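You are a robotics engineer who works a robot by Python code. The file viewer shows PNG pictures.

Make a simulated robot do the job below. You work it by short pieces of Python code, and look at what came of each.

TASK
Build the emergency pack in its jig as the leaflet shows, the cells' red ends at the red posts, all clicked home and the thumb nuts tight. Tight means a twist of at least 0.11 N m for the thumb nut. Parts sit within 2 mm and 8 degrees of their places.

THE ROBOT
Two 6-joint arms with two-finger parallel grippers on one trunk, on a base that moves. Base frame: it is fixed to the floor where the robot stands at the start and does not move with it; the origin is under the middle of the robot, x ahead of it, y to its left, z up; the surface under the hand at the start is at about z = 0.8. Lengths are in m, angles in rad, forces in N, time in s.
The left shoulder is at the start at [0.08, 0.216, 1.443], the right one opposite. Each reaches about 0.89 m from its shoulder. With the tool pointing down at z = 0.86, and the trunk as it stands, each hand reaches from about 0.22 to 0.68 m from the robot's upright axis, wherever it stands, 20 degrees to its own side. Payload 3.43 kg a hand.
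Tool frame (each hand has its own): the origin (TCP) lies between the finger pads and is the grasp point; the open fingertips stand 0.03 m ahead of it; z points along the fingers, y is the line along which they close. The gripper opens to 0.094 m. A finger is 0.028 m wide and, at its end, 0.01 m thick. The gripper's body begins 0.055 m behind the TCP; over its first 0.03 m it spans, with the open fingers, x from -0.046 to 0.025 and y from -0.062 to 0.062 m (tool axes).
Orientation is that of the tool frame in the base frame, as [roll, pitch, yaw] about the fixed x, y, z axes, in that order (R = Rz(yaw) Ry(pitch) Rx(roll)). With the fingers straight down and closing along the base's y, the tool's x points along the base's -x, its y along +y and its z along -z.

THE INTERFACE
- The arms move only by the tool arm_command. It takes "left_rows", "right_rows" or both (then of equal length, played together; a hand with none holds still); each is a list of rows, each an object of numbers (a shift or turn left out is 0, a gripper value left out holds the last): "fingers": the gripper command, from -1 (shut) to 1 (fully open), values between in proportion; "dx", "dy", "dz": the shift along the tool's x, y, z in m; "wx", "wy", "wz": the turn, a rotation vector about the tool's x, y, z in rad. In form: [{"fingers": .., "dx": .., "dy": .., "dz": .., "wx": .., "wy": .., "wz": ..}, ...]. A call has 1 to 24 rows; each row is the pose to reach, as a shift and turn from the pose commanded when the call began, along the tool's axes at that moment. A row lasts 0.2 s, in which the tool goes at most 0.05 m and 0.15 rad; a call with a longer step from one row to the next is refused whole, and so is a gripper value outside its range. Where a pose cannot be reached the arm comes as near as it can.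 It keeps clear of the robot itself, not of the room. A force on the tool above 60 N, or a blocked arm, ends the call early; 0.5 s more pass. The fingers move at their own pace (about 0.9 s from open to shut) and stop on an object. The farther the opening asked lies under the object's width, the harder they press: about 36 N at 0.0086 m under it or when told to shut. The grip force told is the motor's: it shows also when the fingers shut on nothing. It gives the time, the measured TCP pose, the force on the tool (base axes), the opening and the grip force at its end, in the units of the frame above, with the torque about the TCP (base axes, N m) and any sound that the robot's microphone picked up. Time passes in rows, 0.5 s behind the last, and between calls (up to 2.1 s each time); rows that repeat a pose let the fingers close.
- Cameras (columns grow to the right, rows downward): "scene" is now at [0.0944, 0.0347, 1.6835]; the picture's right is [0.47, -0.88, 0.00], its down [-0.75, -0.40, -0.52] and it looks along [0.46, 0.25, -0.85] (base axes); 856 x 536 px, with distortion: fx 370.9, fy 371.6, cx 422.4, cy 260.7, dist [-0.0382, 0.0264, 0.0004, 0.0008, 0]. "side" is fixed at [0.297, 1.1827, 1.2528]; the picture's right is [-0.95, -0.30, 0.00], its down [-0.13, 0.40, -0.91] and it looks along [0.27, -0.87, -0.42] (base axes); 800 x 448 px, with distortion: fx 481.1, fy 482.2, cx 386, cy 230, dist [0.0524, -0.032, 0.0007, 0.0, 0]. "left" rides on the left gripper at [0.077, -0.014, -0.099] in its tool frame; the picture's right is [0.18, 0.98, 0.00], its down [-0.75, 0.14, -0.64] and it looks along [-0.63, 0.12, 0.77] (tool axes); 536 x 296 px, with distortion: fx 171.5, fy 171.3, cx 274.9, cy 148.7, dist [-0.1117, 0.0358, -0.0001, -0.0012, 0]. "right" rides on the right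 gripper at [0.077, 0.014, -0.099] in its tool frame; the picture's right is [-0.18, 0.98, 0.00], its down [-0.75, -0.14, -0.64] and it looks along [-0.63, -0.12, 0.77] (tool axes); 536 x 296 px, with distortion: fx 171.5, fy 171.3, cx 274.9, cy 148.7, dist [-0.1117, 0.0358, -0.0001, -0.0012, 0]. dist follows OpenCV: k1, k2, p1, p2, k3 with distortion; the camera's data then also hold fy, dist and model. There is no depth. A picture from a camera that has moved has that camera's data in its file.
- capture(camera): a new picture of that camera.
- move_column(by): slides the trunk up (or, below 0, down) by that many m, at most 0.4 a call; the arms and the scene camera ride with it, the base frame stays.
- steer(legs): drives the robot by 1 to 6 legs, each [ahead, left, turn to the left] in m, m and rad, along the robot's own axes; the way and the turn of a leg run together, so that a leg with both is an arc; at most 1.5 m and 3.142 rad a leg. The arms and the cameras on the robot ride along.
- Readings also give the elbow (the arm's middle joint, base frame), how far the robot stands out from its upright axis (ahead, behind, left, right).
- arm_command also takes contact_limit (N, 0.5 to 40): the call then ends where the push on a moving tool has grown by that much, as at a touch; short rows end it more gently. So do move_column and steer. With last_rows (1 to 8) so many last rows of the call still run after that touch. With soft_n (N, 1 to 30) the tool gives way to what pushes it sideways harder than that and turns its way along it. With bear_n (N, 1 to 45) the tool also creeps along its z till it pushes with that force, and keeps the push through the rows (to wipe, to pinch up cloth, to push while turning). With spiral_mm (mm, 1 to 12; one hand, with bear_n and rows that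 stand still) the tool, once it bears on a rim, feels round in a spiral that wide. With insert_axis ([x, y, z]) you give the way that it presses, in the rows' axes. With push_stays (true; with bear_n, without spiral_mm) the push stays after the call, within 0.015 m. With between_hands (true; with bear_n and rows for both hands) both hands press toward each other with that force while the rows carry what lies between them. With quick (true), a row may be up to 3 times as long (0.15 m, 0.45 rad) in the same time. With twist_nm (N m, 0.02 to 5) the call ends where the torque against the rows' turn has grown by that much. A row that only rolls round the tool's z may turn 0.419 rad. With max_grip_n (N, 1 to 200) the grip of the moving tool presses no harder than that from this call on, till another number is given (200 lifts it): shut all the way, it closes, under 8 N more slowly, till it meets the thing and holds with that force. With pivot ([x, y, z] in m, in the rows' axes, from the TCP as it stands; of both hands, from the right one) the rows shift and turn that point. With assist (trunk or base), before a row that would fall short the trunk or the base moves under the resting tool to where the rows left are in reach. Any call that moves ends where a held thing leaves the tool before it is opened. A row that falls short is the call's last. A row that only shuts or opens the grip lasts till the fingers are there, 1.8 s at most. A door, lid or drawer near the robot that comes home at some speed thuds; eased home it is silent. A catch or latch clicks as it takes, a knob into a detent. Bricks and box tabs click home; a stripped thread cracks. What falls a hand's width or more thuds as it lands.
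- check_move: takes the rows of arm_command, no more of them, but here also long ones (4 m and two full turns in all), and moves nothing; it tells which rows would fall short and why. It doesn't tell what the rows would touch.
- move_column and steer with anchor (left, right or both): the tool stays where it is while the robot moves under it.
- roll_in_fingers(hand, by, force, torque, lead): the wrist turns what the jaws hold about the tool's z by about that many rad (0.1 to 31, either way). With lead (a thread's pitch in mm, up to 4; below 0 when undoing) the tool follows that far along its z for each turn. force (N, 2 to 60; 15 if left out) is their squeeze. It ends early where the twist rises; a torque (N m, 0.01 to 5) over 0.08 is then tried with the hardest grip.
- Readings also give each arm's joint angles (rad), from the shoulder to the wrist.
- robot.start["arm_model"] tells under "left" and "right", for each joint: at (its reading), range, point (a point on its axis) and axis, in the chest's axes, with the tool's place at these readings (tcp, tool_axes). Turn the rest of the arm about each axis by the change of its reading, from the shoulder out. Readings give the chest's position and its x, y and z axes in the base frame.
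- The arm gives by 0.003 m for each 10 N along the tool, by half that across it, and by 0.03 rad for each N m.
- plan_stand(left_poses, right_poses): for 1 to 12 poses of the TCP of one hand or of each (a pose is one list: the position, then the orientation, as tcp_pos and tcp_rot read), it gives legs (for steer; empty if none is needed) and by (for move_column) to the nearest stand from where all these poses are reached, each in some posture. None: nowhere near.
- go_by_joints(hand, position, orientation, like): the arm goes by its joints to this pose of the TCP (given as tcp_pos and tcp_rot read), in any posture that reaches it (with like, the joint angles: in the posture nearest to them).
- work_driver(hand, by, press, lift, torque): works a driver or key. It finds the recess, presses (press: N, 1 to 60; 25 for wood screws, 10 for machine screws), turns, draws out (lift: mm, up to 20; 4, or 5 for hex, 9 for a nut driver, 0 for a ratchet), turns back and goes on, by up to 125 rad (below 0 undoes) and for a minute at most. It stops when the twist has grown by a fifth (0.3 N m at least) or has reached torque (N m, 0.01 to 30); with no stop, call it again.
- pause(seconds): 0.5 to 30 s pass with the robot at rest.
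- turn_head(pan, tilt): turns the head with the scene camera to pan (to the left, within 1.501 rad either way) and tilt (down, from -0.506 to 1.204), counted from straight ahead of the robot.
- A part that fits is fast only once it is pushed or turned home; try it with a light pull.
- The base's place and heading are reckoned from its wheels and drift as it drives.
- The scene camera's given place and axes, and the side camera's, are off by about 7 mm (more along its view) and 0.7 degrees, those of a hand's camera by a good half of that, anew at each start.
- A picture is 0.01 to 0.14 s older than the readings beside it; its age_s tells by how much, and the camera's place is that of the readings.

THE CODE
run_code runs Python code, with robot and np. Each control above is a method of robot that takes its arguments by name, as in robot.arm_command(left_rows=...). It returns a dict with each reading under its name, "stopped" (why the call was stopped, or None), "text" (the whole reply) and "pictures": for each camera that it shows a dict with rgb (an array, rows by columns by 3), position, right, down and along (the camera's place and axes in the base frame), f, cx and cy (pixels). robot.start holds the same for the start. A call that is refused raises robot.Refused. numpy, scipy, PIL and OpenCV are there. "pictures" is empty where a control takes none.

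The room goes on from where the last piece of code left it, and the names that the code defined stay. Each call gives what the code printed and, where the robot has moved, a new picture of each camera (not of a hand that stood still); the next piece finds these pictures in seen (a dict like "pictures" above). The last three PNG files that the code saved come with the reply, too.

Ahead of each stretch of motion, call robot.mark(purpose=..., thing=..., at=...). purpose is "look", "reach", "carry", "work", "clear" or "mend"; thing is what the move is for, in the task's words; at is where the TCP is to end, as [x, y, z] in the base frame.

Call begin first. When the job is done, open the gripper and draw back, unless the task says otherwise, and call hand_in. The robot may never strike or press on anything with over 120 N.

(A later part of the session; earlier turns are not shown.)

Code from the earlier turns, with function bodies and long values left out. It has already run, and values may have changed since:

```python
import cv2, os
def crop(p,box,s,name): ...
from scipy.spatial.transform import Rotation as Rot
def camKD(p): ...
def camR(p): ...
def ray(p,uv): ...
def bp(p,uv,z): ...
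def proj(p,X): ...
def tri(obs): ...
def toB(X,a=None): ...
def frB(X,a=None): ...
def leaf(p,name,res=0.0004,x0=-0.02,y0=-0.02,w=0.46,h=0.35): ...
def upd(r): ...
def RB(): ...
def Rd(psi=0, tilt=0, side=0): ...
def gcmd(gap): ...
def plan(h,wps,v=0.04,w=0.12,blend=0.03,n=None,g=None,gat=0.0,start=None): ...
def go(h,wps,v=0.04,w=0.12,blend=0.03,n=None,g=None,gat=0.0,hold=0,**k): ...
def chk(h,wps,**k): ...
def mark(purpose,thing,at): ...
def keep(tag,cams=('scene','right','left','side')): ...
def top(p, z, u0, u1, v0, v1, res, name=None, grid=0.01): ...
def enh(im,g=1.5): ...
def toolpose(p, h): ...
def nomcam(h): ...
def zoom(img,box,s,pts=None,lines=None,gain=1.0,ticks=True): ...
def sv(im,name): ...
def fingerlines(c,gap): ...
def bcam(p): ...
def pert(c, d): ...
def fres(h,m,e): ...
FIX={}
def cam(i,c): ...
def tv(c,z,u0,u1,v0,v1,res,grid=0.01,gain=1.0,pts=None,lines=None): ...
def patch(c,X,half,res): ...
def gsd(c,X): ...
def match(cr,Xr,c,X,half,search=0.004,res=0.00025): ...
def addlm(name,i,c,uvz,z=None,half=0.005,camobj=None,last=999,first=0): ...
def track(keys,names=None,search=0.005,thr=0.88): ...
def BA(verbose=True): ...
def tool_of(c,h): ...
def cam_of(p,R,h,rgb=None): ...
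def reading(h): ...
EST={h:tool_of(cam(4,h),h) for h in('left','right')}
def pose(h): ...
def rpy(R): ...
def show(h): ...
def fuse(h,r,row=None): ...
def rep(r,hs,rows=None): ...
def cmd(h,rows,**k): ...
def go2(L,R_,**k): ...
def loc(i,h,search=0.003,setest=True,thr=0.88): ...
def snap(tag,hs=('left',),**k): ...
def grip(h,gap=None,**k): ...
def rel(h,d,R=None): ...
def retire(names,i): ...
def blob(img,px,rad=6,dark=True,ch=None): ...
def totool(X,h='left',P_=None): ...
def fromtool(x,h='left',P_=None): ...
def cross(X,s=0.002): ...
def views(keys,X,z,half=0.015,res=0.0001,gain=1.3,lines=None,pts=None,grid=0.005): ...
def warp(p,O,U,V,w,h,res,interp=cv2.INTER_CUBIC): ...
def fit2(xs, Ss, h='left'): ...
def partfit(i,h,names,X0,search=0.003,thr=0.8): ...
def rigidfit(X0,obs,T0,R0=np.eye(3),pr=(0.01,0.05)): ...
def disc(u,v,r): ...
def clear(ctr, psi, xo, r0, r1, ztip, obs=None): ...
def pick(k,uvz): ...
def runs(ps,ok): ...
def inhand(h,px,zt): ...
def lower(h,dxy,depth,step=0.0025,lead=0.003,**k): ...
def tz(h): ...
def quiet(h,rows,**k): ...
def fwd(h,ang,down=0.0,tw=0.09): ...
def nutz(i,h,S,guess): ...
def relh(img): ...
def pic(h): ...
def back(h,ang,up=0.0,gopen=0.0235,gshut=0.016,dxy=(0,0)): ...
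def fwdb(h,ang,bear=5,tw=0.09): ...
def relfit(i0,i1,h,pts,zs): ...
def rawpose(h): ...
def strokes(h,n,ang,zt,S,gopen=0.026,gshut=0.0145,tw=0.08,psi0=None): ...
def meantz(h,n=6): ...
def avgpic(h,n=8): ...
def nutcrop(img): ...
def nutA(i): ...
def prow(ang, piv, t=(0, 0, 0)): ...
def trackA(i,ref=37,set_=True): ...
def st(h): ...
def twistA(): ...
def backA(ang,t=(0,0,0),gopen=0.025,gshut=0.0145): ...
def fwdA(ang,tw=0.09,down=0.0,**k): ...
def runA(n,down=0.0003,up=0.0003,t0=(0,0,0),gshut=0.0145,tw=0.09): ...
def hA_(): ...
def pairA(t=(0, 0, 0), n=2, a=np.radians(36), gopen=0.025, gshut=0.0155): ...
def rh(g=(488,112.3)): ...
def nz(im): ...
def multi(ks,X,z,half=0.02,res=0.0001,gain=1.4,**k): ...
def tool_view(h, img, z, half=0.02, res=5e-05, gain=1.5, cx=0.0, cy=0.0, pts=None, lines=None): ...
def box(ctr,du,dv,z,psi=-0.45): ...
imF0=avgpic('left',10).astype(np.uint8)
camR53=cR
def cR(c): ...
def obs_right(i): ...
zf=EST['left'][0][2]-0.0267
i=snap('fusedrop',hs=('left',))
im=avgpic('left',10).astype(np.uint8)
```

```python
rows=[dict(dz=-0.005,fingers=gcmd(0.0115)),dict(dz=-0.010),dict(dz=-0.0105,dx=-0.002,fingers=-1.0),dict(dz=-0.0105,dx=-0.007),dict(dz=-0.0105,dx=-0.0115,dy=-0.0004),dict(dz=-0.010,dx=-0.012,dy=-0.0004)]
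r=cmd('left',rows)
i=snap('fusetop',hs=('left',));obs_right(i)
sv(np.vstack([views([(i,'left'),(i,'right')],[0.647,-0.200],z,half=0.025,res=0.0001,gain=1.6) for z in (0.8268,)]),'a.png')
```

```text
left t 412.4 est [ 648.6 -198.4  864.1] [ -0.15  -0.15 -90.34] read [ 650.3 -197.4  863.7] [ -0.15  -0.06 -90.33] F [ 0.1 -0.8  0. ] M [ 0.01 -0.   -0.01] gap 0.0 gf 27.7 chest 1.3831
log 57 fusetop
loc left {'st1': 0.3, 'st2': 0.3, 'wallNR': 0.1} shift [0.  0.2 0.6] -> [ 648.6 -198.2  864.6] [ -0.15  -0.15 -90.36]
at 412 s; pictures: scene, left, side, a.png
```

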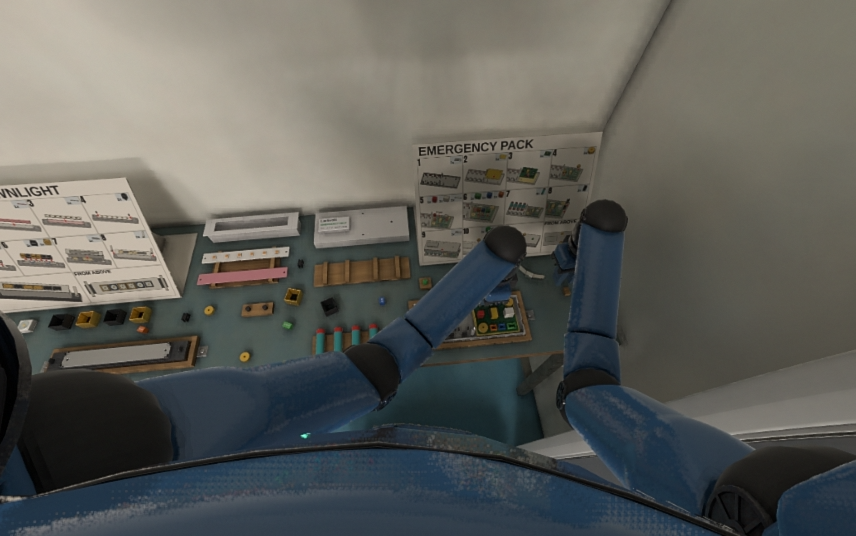

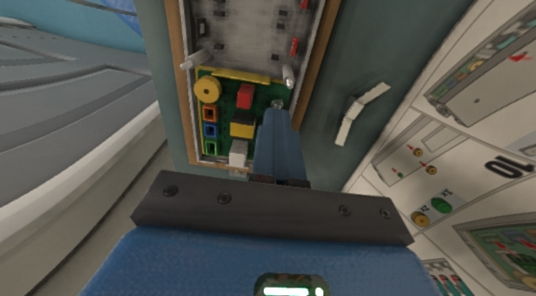

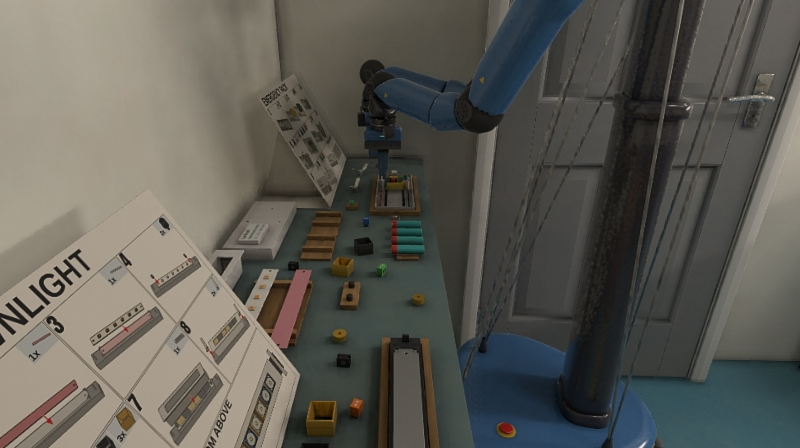

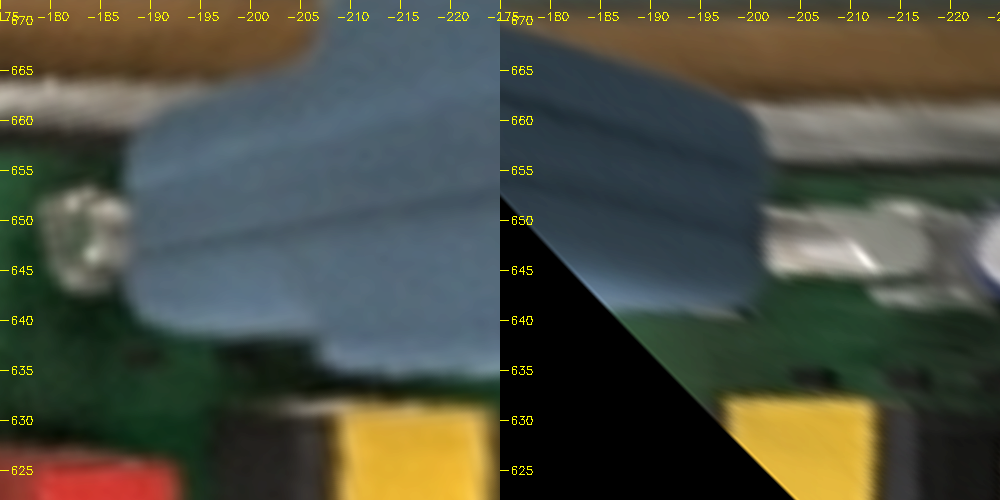

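```python
r=lower('left',(-0.0003,0.0),0.007,step=0.002,lead=0.002,contact_limit=4)
r=cmd('left',[{}]*5,bear_n=14)
i=snap('fusepress',hs=('left',));obs_right(i)
sv(np.vstack([views([(i,'left'),(i,'right')],[0.647,-0.200],z,half=0.025,res=0.0001,gain=1.6) for z in (0.8225,)]),'a.png')
```

```text
left t 413.6 est [ 651.8 -198.3  858.1] [ -0.15  -0.14 -90.36] read [ 652.5 -198.4  858.6] [ -0.15  -0.11 -90.33] F [0.3 0.5 2.8] M [-0.02  0.01  0.  ] gap 0.0 gf 27.6 chest 1.3832
>> None ['heard: snap']
left t 414.8 est [ 650.8 -198.7  855.4] [ -0.03  -0.39 -90.31] read [ 650.8 -199.   854.7] [ -0.03  -0.46 -90.27] F [-0.5  1.  13.3] M [0.03 0.03 0.01] gap 0.0 gf 28.0 chest 1.3829
log 58 fusepress
loc left {'st1': 0.2, 'st2': 0.4} shift [-0.8 -0.2 -0.3] -> [ 650. -199.  855.] [ -0.06  -0.37 -90.36]
at 415 s; pictures: scene, left, side, a.png
```

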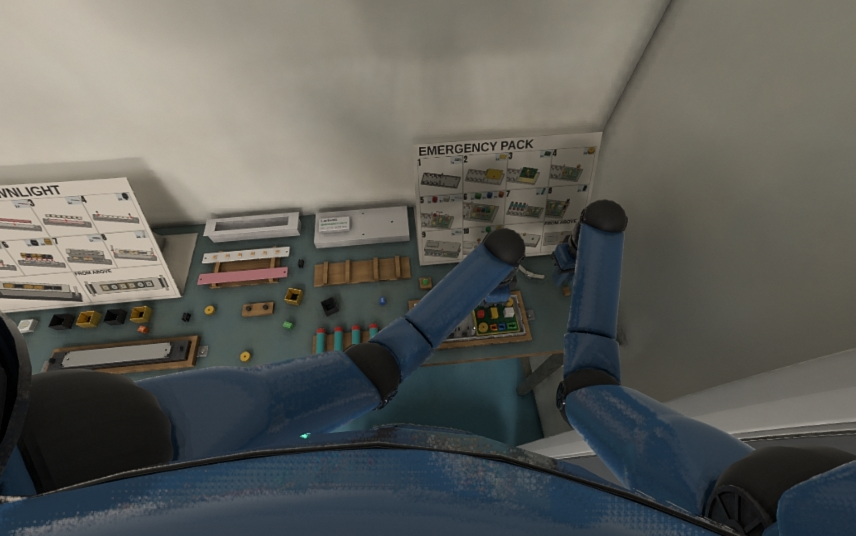

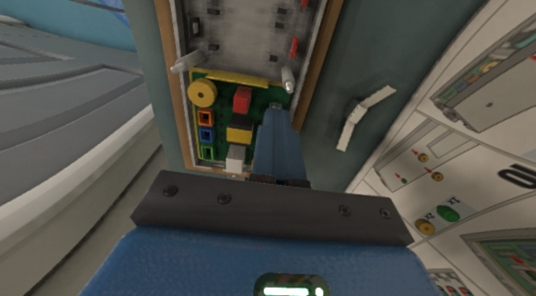

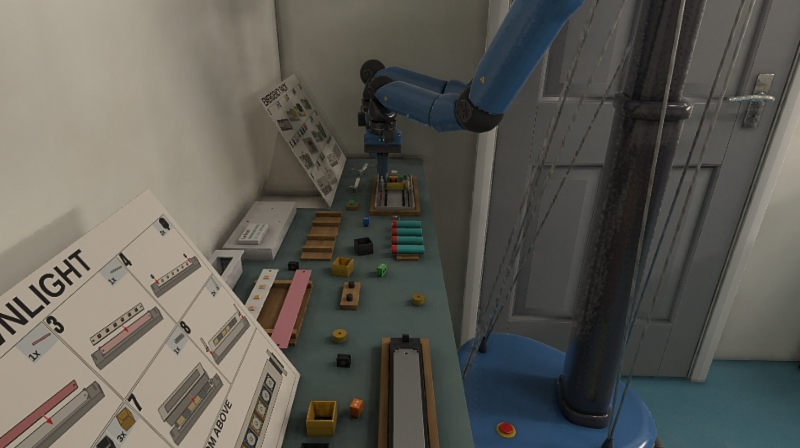

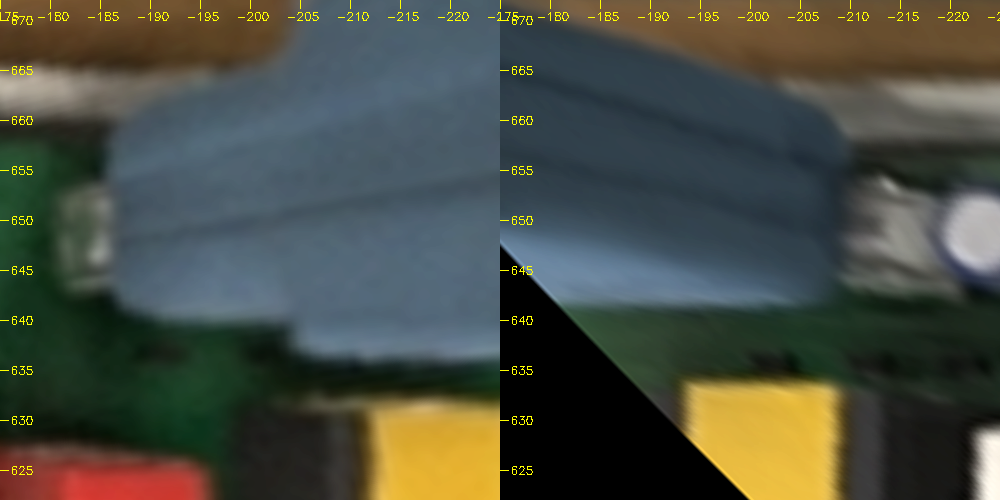

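```python
def bestviews(X,n=4,imin=0,imax=999):
    X=np.array(X,float);best=[]
    for k,c in FIX.items():
        if k[1]=='scene' or 'rgb' not in c or not(imin<=k[0]<=imax): continue
        d=X-c['position']
        if d@c['along']<0.35*np.linalg.norm(d): continue
        px=proj(c,X)
        if 8<px[0]<528 and 8<px[1]<288 and not(px[1]>160 and 125<px[0]<415) and not(px[1]>100 and 235<px[0]<325): best.append((round(float(gsd(c,X))*1000,2),k))
    best.sort();out=[]
    for g,k in best:
        if all(np.linalg.norm(FIX[k]['position']-FIX[q]['position'])>0.03 for q in out): out.append(k)
    print([(k,(FIX[k]['position']*1000).round()) for k in out[:n]]);return out[:n]
rows=[]
for X in ([0.644,0.262,0.819],[0.684,0.042,0.819],[0.670,0.603,0.819]):
    ks=bestviews(X,4,imin=1)
    while len(ks)<4: ks.append((58,'scene'))
    rows.append(views(ks,X,X[2],half=0.026,res=0.00016,gain=1.4,grid=0.01))
sv(np.vstack(rows),'a.png')
```

```text
[((49, 'right'), array([617.,  74., 941.])), ((48, 'right'), array([617.,  74., 972.])), ((1, 'left'), array([ 649.,  388., 1096.])), ((16, 'left'), array([514., 293., 968.]))]
[((49, 'right'), array([617.,  74., 941.])), ((48, 'right'), array([617.,  74., 972.])), ((3, 'right'), array([ 591., -237., 1068.])), ((1, 'left'), array([ 649.,  388., 1096.]))]
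[((1, 'left'), array([ 649.,  388., 1096.])), ((53, 'left'), array([513., 432., 928.])), ((48, 'left'), array([515., 433., 964.])), ((36, 'left'), array([523., 293., 935.]))]
at 415 s; pictures: a.png
```

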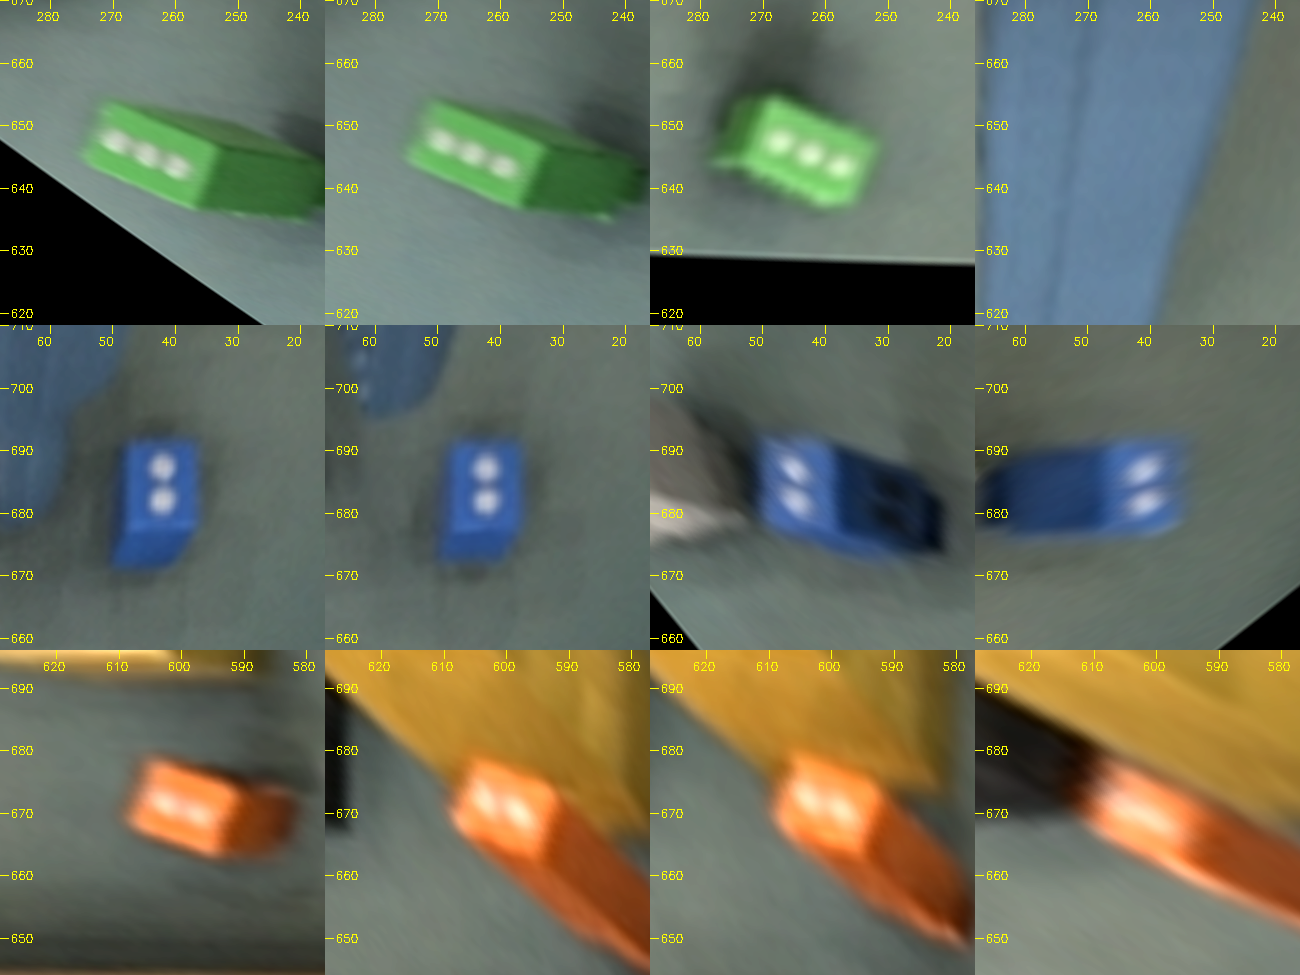

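```python
p=EST['left'][0];up=np.array([0,0,0.004])
G=np.array([0.6452,0.2627,0.868])
mark('reach','green terminal plug',[G[0],G[1],0.841])
wps=[(p+[0,0,0.035]+up,None),(np.array([0.635,-0.14,0.897])+up,Rd(-93)),(np.array([0.645,0.23,0.893])+up,Rd(-113)),(G+up,Rd(-113))]
print(robot.check_move(left_rows=plan('left',wps,v=0.044,blend=0.02))['text'])
r=go('left',wps,v=0.044,blend=0.02,g=0.022,gat=0.25,hold=1)
i=snap('overgreen',hs=('left',));obs_right(i)
FIX[(i,'left')]['rgb']=avgpic('left',8).astype(np.uint8)
sv(np.vstack([views([(i,'right'),(i,'scene')],[0.640,-0.205],0.822,half=0.03,res=0.00012,gain=1.5),views([(i,'left'),(1,'left')],G,0.8201,half=0.02,res=0.00008,gain=1.2)]),'a.png')
```

```text
every row is in reach
left t 418.2 est [643.8 264.4 867.5] [   0.05    0.19 -113.04] read [643.1 265.7 866.9] [   0.03    0.17 -113.02] F [0.6 1.2 0.5] M [-0.01 -0.05 -0.02] gap 0.022 gf 0.2 chest 1.3835
log 59 overgreen
loc left {'pinkR': 0.2, 'covN': 0.4, 'covL': 0.0, 'kb3': 0.1} shift [-0.8  0.1 -0.4] -> [642.9 264.5 867.1] [  -0.01    0.19 -113.15]
at 418 s; pictures: scene, left, side, a.png
```

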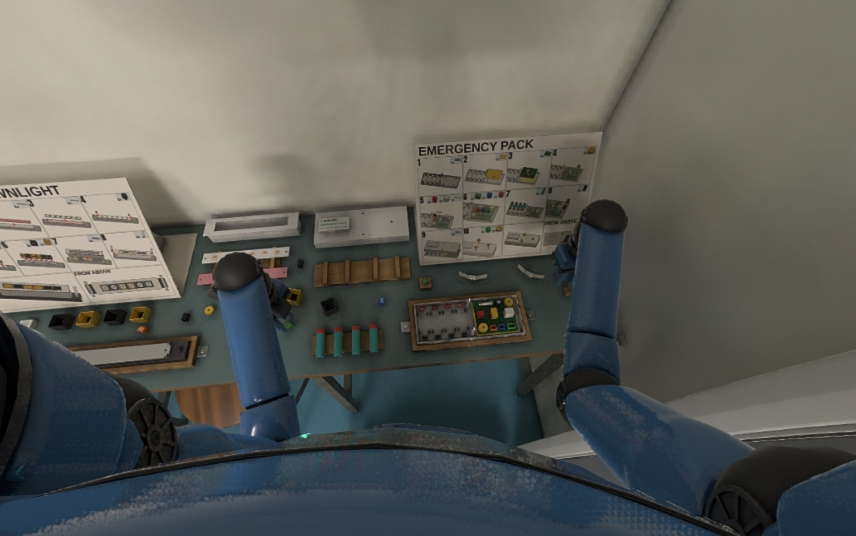

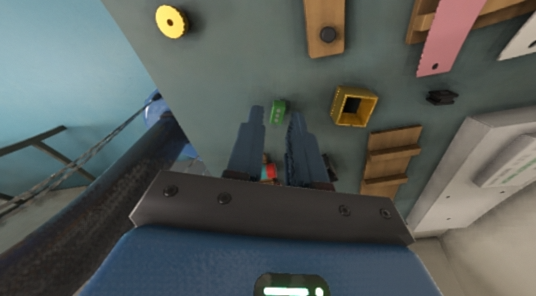

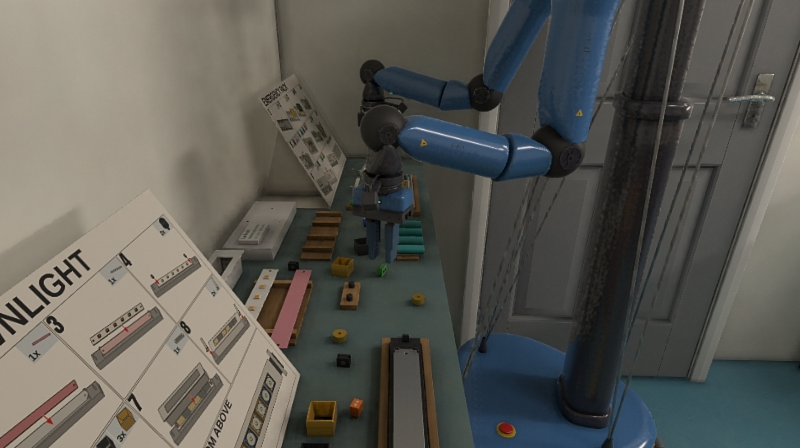

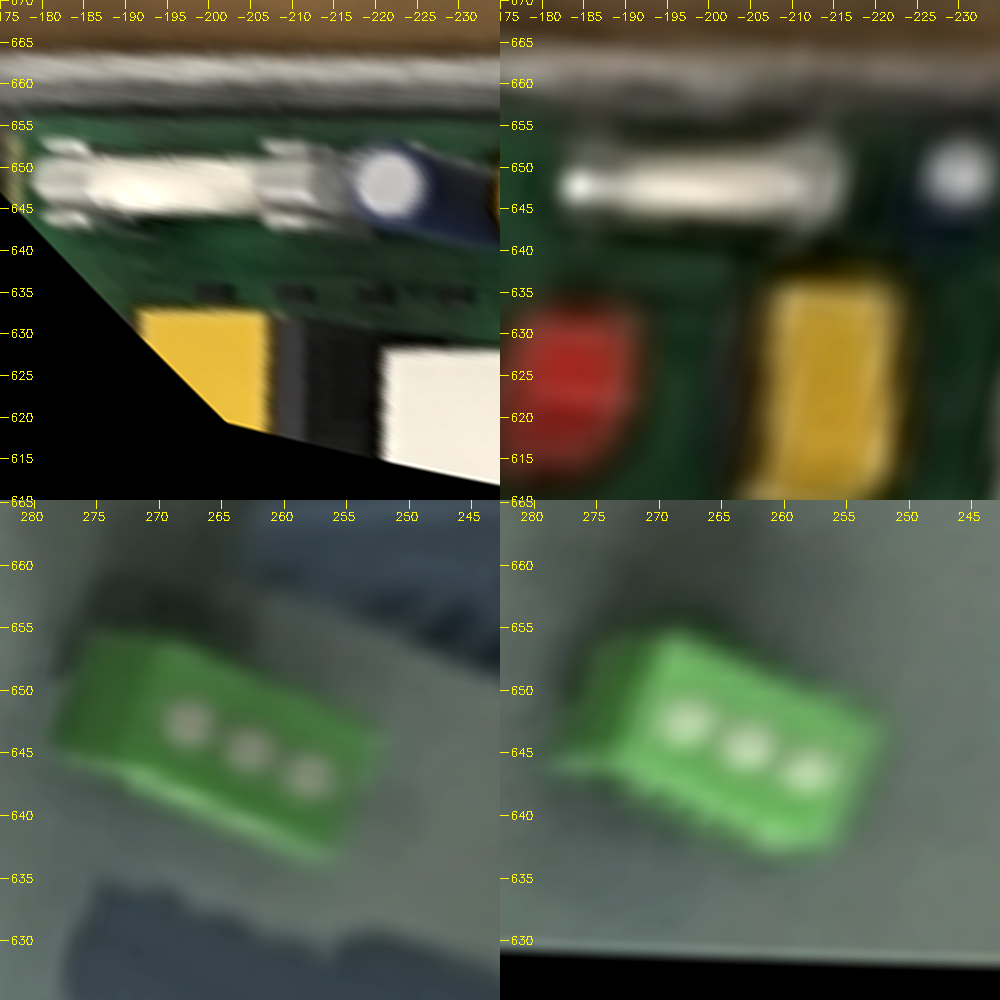

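```python
Rg=Rd(-113.3);T=np.array([0.6452,0.2627,0.8405])-Rg@np.array([0,0.001,0])
r=go('left',[(T+[0,0,0.012],Rg),(T,Rg)],v=0.015,hold=1)
r=grip('left')
i=snap('greengrip',hs=('left',))
imG0=avgpic('left',10).astype(np.uint8)
ztG=EST['left'][0][2]-0.8201;print(ztG)
sv(np.hstack([zoom(imG0,(250,90,305,145),10,gain=1.5),cv2.resize(tool_view('left',imG0,ztG,half=0.015,gain=1.5),(550,550))]),'b.png')
ks=[(58,'left'),(57,'left'),(50,'right'),(36,'right')]
sv(np.vstack([views(ks,[0.588,-0.247],0.8228,half=0.016,res=0.0001,gain=1.8),views(ks,[0.588,-0.216],0.8228,half=0.02,res=0.000125,gain=1.8)]),'a.png')
```

```text
left t 419.2 est [646.5 263.2 840.7] [  -0.05    0.29 -113.04] read [646.5 263.2 840.5] [  -0.09    0.17 -113.02] F [-0.1  1.3  0.2] M [ 0.01 -0.01  0.01] gap 0.022 gf 0.1 chest 1.3835
left t 419.9 est [646.6 263.3 840.8] [  -0.05    0.29 -113.04] read [646.6 263.2 840.2] [  -0.09    0.17 -113.02] F [ 0.2 -0.4  1.1] M [-0.01 -0.03  0.01] gap 0.0101 gf 36.2 chest 1.3835
log 60 greengrip
loc left {'pinkR': 0.2, 'covN': 0.2, 'covL': 0.1, 'kb3': 0.2} shift [-1.1 -0.7  0.4] -> [645.5 262.6 841.2] [  -0.03    0.23 -113.06]
0.021104399778583915
at 420 s; pictures: scene, left, side, b.png, a.png
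```

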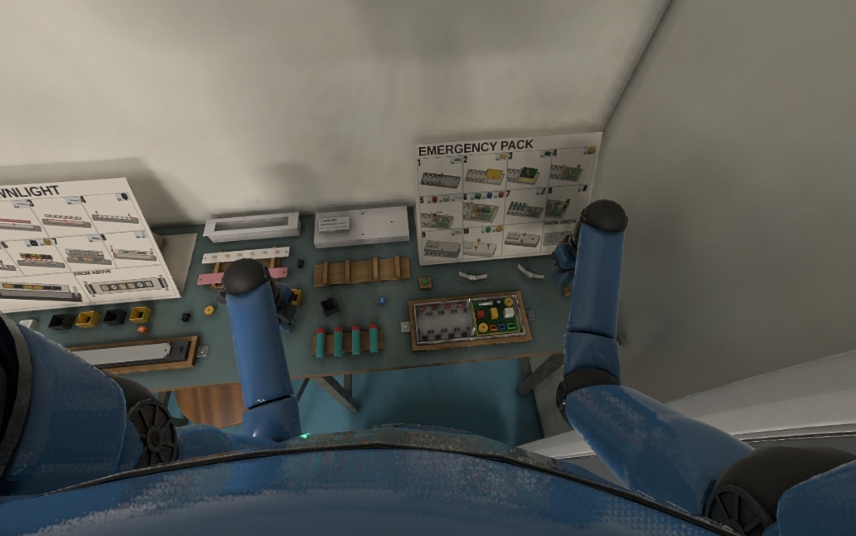

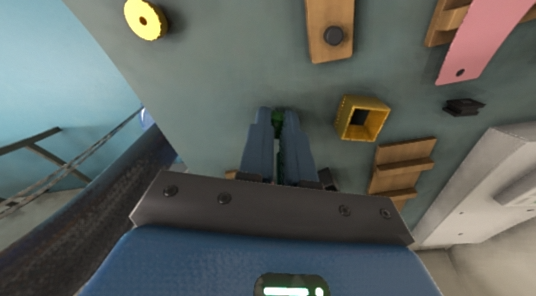

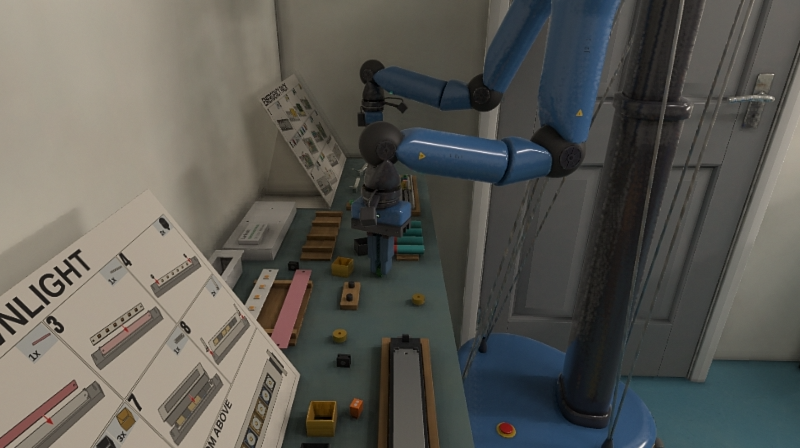

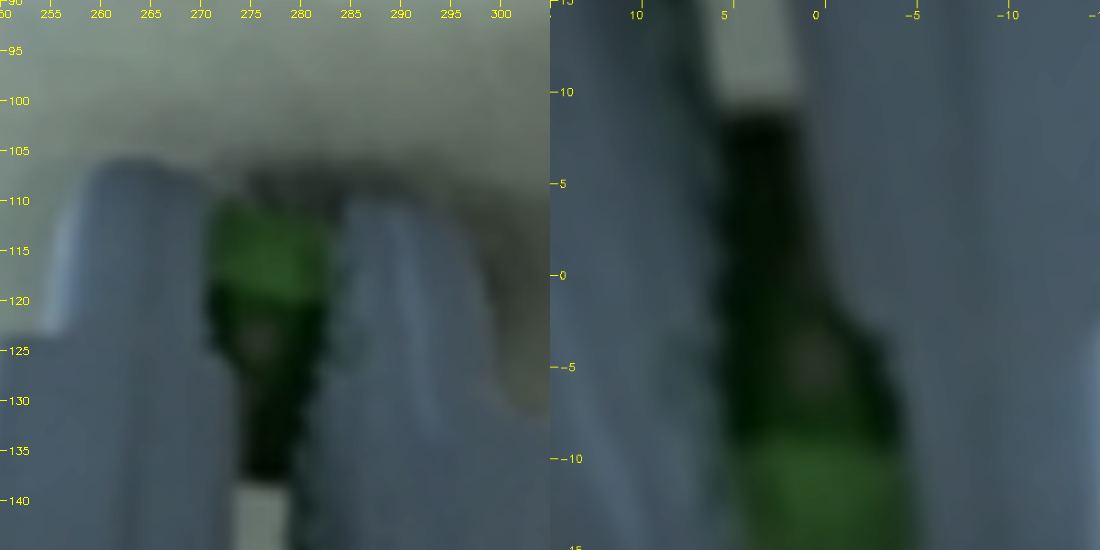

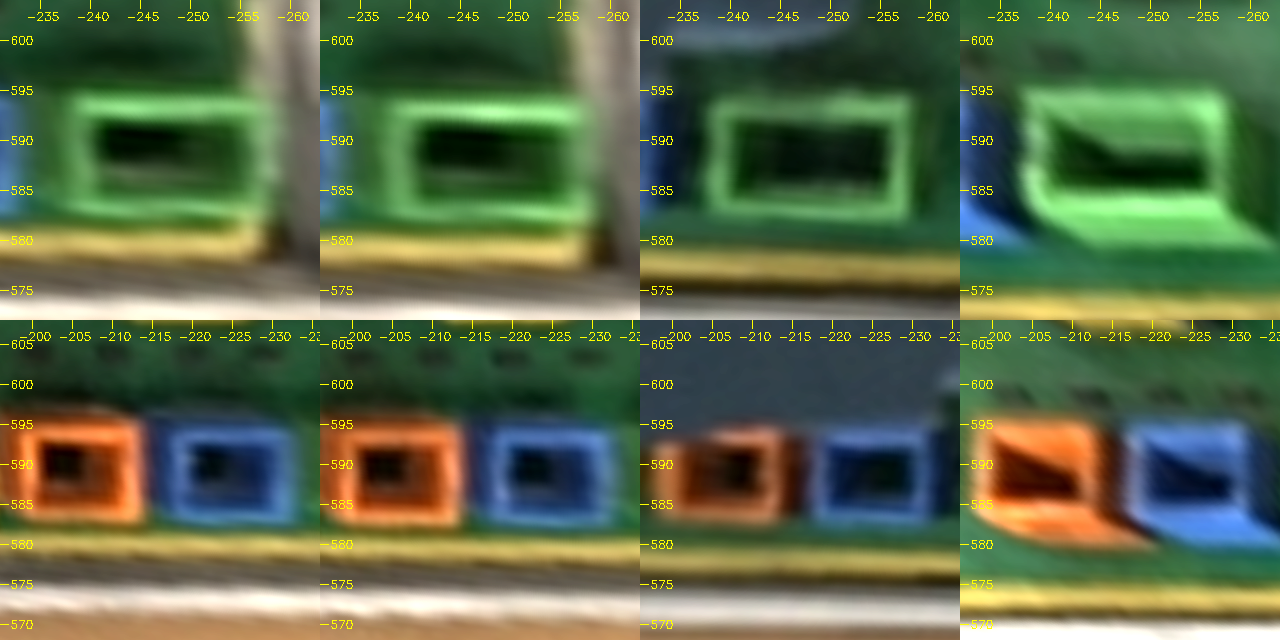

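```python
Rt=Rd(-90.45)
tgt=np.array([0.5882-0.0007,-0.2479,0.869])
mark('carry','green terminal plug',[tgt[0],tgt[1],0.858])
p=EST['left'][0]
wps=[(p+[0,0,0.035],None),(np.array([0.640,0.21,0.900]),Rd(-110)),(np.array([0.612,-0.155,0.902]),Rd(-92)),(np.array([tgt[0]+0.003,tgt[1]+0.010,0.897]),Rt),(tgt+[0,0,0.012],Rt),(tgt,Rt)]
print(robot.check_move(left_rows=plan('left',wps,v=0.044,blend=0.02))['text'])
r=go('left',wps,v=0.044,blend=0.02,hold=1)
i=snap('greenhover',hs=('left',));print(i)
im=avgpic('left',10).astype(np.uint8);FIX[(i,'left')]['rgb']=im
sv(np.hstack([zoom(im,(250,85,305,140),10,gain=1.8),zoom(imG0,(250,85,305,140),10,gain=1.5)]),'b.png')
sv(np.vstack([views([(i,'left'),(57,'left')],[0.588,-0.235],0.8228,half=0.025,res=0.0001,gain=1.8)]),'a.png')
```

```text
every row is in reach
left t 423.6 est [ 588.4 -247.3  869.4] [ -0.06  -0.08 -90.59] read [ 588.8 -247.4  868.9] [ -0.09  -0.17 -90.68] F [-0.3 -0.1  0.3] M [ 0.01 -0.01 -0.02] gap 0.0101 gf 35.8 chest 1.3835
log 61 greenhover
loc left {'jigFR': 0.1, 'st1': 0.1, 'st2': 0.6, 'wallFR': 0.7} shift [-1.3 -0.4  1. ] -> [ 587.1 -247.8  870.4] [ -0.05  -0.07 -90.68]
61
at 424 s; pictures: scene, left, side, b.png, a.png
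```

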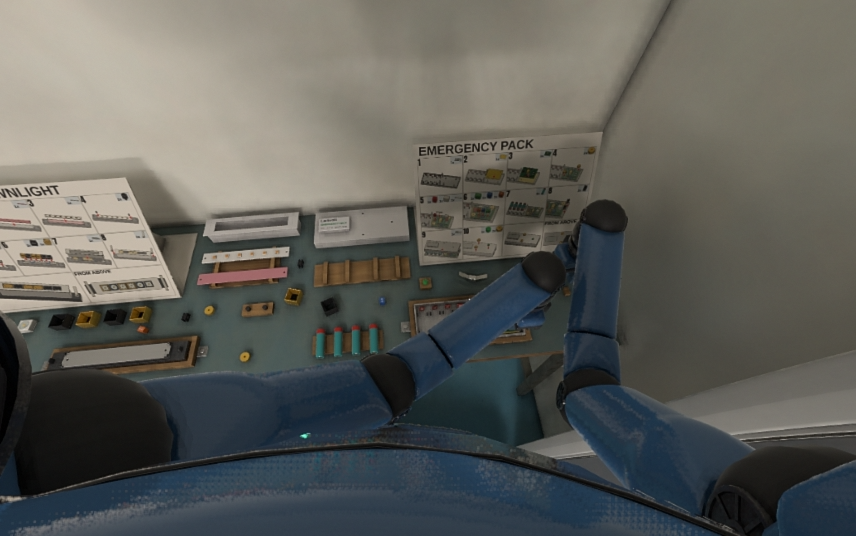

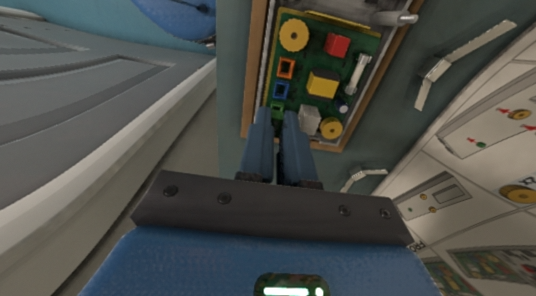

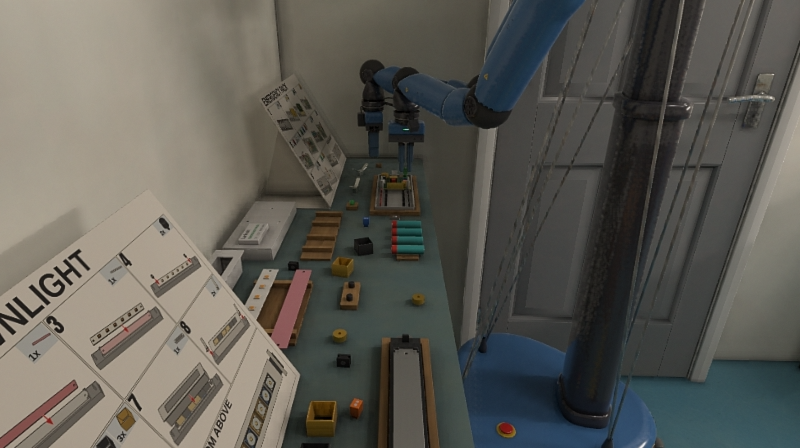

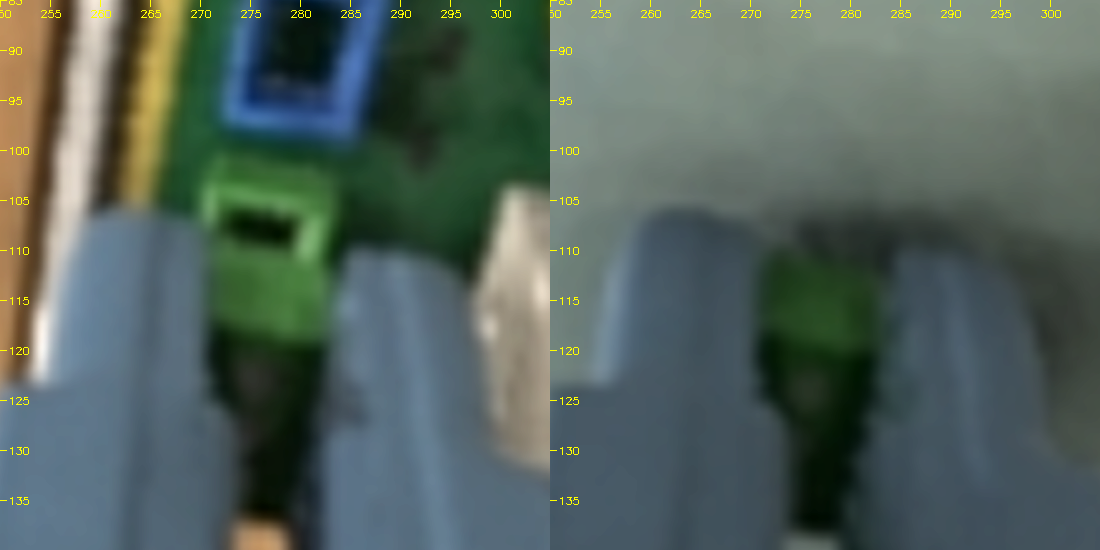

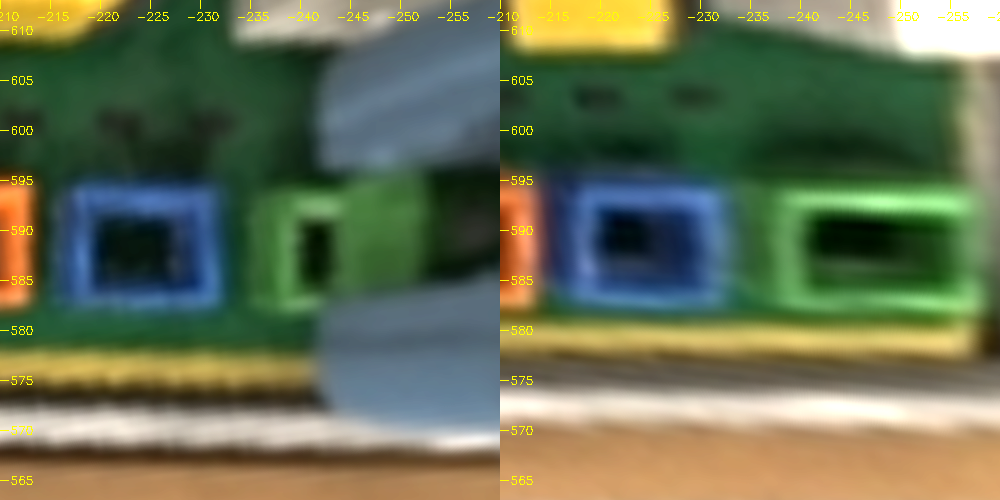

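```python
p=EST['left'][0]
mark('work','green terminal plug',p+[0,0,-0.012])
r=lower('left',(-0.0002,0.0),0.014,step=0.002,contact_limit=8)
i=snap('greentouch',hs=('left',))
im=avgpic('left',8).astype(np.uint8)
sv(np.hstack([zoom(im,(250,85,305,140),10,gain=1.8)]),'b.png')
```

```text
>> stopped in row 8 (left hand): the force on the tool changed by as much as was asked; the commanded pose now lies on the row's line, as far along as the tool got ['heard: snap', "stopped in row 8 (left hand): the force on the tool changed by as much as was asked; the commanded pose now lies on the row's line, as far along as the tool got"]
left t 426.0 est [ 588.1 -248.   859.3] [ -0.01   0.02 -90.67] read [ 588.1 -248.3  858.9] [ -0.03  -0.06 -90.68] F [ 1.5 -1.4  1.6] M [ 0.04 -0.08  0.  ] gap 0.0101 gf 36.2 chest 1.3834
log 62 greentouch
loc left {'jigFR': 0.3, 'st2': 0.4, 'wallFR': 0.4} shift [-0.4 -0.2  0.5] -> [ 587.8 -248.1  859.8] [  0.01   0.03 -90.74]
at 426 s; pictures: scene, left, side, b.png
```

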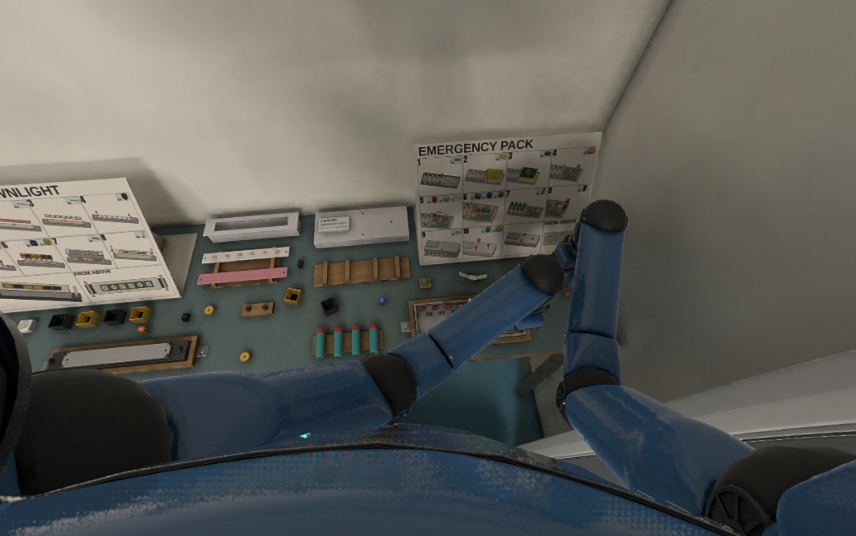

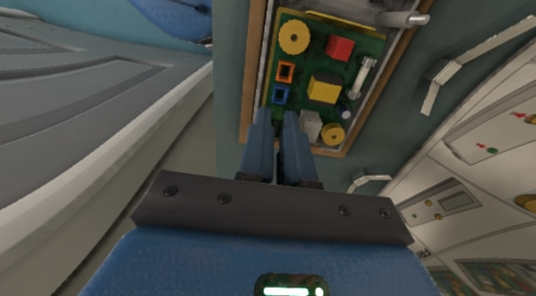

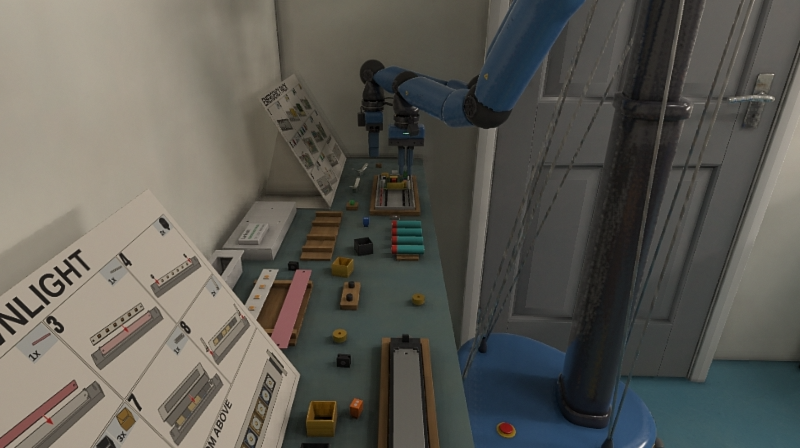

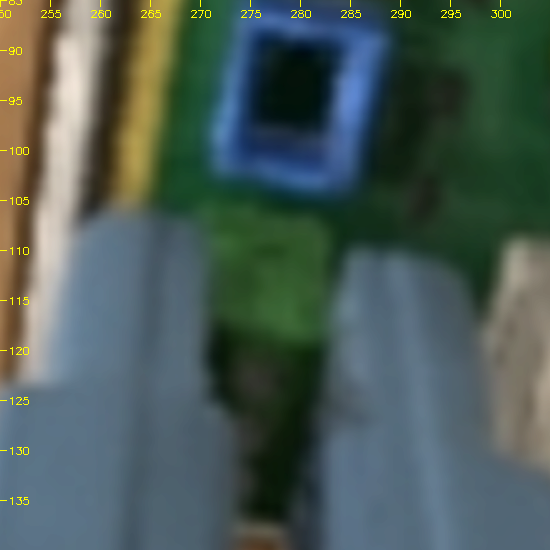

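```python
p=EST['left'][0]
mark('clear','green terminal plug',p+[0,0,0.035])
r=grip('left',0.0155)
Lw=[(p+[0,0,0.036],None),(np.array([0.612,-0.16,0.902]),Rd(-75)),(np.array([0.665,0.55,0.900]),Rd(65)),(np.array([0.6692,0.5938,0.874]),Rd(72.6))]
q=EST['right'][0]
Rw=[(q+[-0.005,0.012,0.022],None),(np.array([0.622,-0.17,0.902]),Rd(3)),(np.array([0.675,0.01,0.897]),Rd(0)),(np.array([0.6796,0.042,0.870]),Rd(-0.5))]
a=plan('left',Lw,v=0.042,blend=0.015);n=len(a);print(n)
b0=plan('right',Rw,n=n-5,blend=0.02,g=0.021);b=[dict() for _ in range(5)]+b0
for row in a[8:]: row['fingers']=gcmd(0.018)
print(robot.check_move(left_rows=a,right_rows=b)['text'])
mark('reach','blue terminal plug',[0.6796,0.042,0.842])
r=rep(robot.arm_command(left_rows=a,right_rows=b),['left','right'],[a,b])
i=snap('overblue',hs=('left','right'))
for h in('left','right'): FIX[(i,h)]['rgb']=avgpic(h,8).astype(np.uint8)
sv(np.hstack([views([(i,'right'),(49,'right')],[0.6846,0.042],0.820,half=0.02,res=0.0001,gain=1.3)]),'a.png')
sv(views([(i,'left'),(1,'left')],[0.680,0.6],0.820,half=0.035,res=0.00013,gain=1.2),'b.png')
```

```text
left t 426.7 est [ 587.7 -248.3  859.8] [ -0.02   0.04 -90.71] read [ 587.8 -248.2  858.9] [ -0.09  -0.06 -90.68] F [ 0.5 -0.1 -0.8] M [-0.02 -0.    0.02] gap 0.0153 gf 0.0 chest 1.3835
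27
Traceback (most recent call last):
  File "code111", line 11, in <module>
    print(robot.check_move(left_rows=a,right_rows=b)['text'])
          ~~~~~~~~~~~~~~~~^^^^^^^^^^^^^^^^^^^^^^^^^^
Refused: the rows must be a list of 1 to 24 entries
at 427 s; pictures: scene, left, side
```

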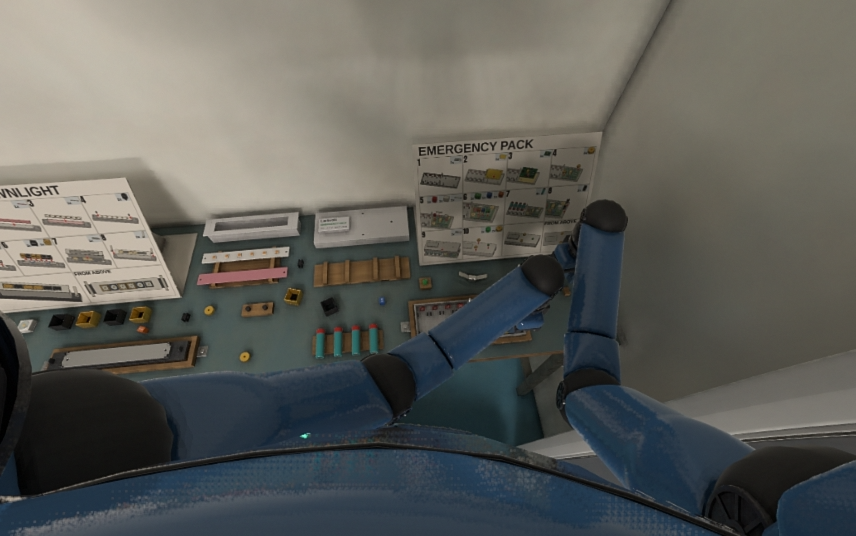

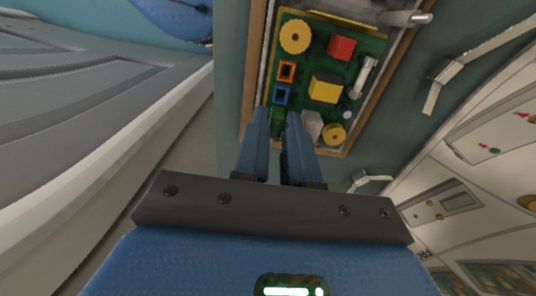

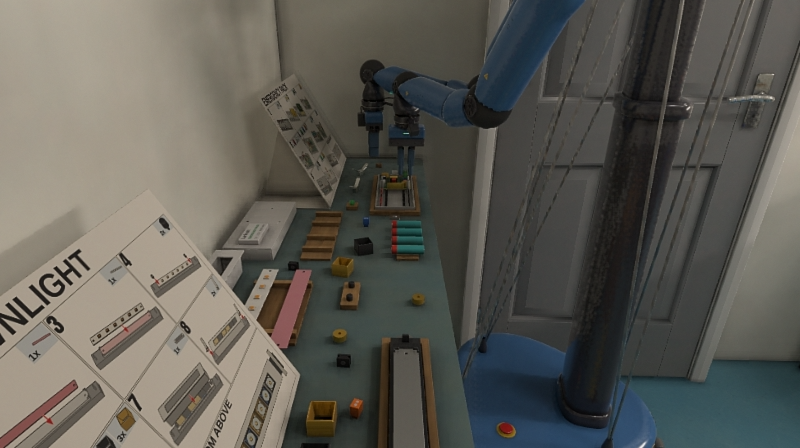

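```python
p=EST['left'][0]
r=go('left',[(p+[0,0,0.034],None)],v=0.025)
Lw=[(np.array([0.612,-0.16,0.902]),Rd(-74)),(np.array([0.665,0.55,0.900]),Rd(64)),(np.array([0.6692,0.5938,0.874]),Rd(72.6))]
a=plan('left',Lw,v=0.046,w=0.14,blend=0.02,n=23,g=0.018)
b0=plan('right',Rw,n=19,blend=0.02,g=0.021);b=[dict() for _ in range(4)]+b0
def steps(rows):
    P_=np.array([[0,0,0]]+[[r.get(k,0) for k in('dx','dy','dz')] for r in rows]);W=Rot.from_rotvec([[0,0,0]]+[[r.get(k,0) for k in('wx','wy','wz')] for r in rows])
    return np.linalg.norm(np.diff(P_,axis=0),axis=1).max().round(4),(W[:-1].inv()*W[1:]).magnitude().max().round(3)
print(steps(a),steps(b))
t=robot.check_move(left_rows=a,right_rows=b)['text'];print(t)
assert 'every row' in t
mark('reach','blue terminal plug',[0.6796,0.042,0.842])
r=rep(robot.arm_command(left_rows=a,right_rows=b),['left','right'],[a,b])
i=snap('overblue',hs=('left','right'))
for h in('left','right'): FIX[(i,h)]['rgb']=avgpic(h,8).astype(np.uint8)
sv(np.hstack([views([(i,'right'),(49,'right')],[0.6846,0.042],0.820,half=0.02,res=0.0001,gain=1.3)]),'a.png')
sv(views([(i,'left'),(1,'left')],[0.680,0.6],0.820,half=0.035,res=0.00013,gain=1.2),'b.png')
```

```text
left t 427.7 est [ 588.3 -248.5  894.3] [ -0.01   0.01 -90.67] read [ 588.9 -248.4  894.8] [ -0.03  -0.06 -90.68] F [ 0.2  0.4 -0.7] M [ 0.04 -0.01  0.03] gap 0.0153 gf 0.1 chest 1.3835
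(np.float64(0.0418), np.float64(0.132)) (np.float64(0.0266), np.float64(0.007))
every row is in reach
left t 432.8 est [664.9 595.  870.9] [ 0.13  0.31 72.85] read [664.9 595.7 870.8] [ 0.03  0.23 72.86] F [ 0.2  0.4 -0.6] M [ 0.04 -0.02 -0.01] gap 0.0181 gf 0.0 chest 1.3835
right t 432.8 est [679.8  42.  869. ] [-0.29  0.04 -0.24] read [680.1  42.1 869.3] [-0.38  0.   -0.25] F [-0.4 -1.2 -0.9] M [0.   0.   0.01] gap 0.0211 gf 0.1 chest 1.3835
log 63 overblue
loc left few []
loc right {'pinkR': 0.1, 'jigFL': 0.9, 'st2': 0.4, 'ledh': 0.3, 'bp3': 0.3, 'bp4': 0.8, 'wallFL': 0.4} shift [ 0.4  0.1 -0.1] -> [680.2  42.2 868.8] [-0.21  0.04 -0.21]
at 433 s; pictures: scene, right, left, side, a.png, b.png
```

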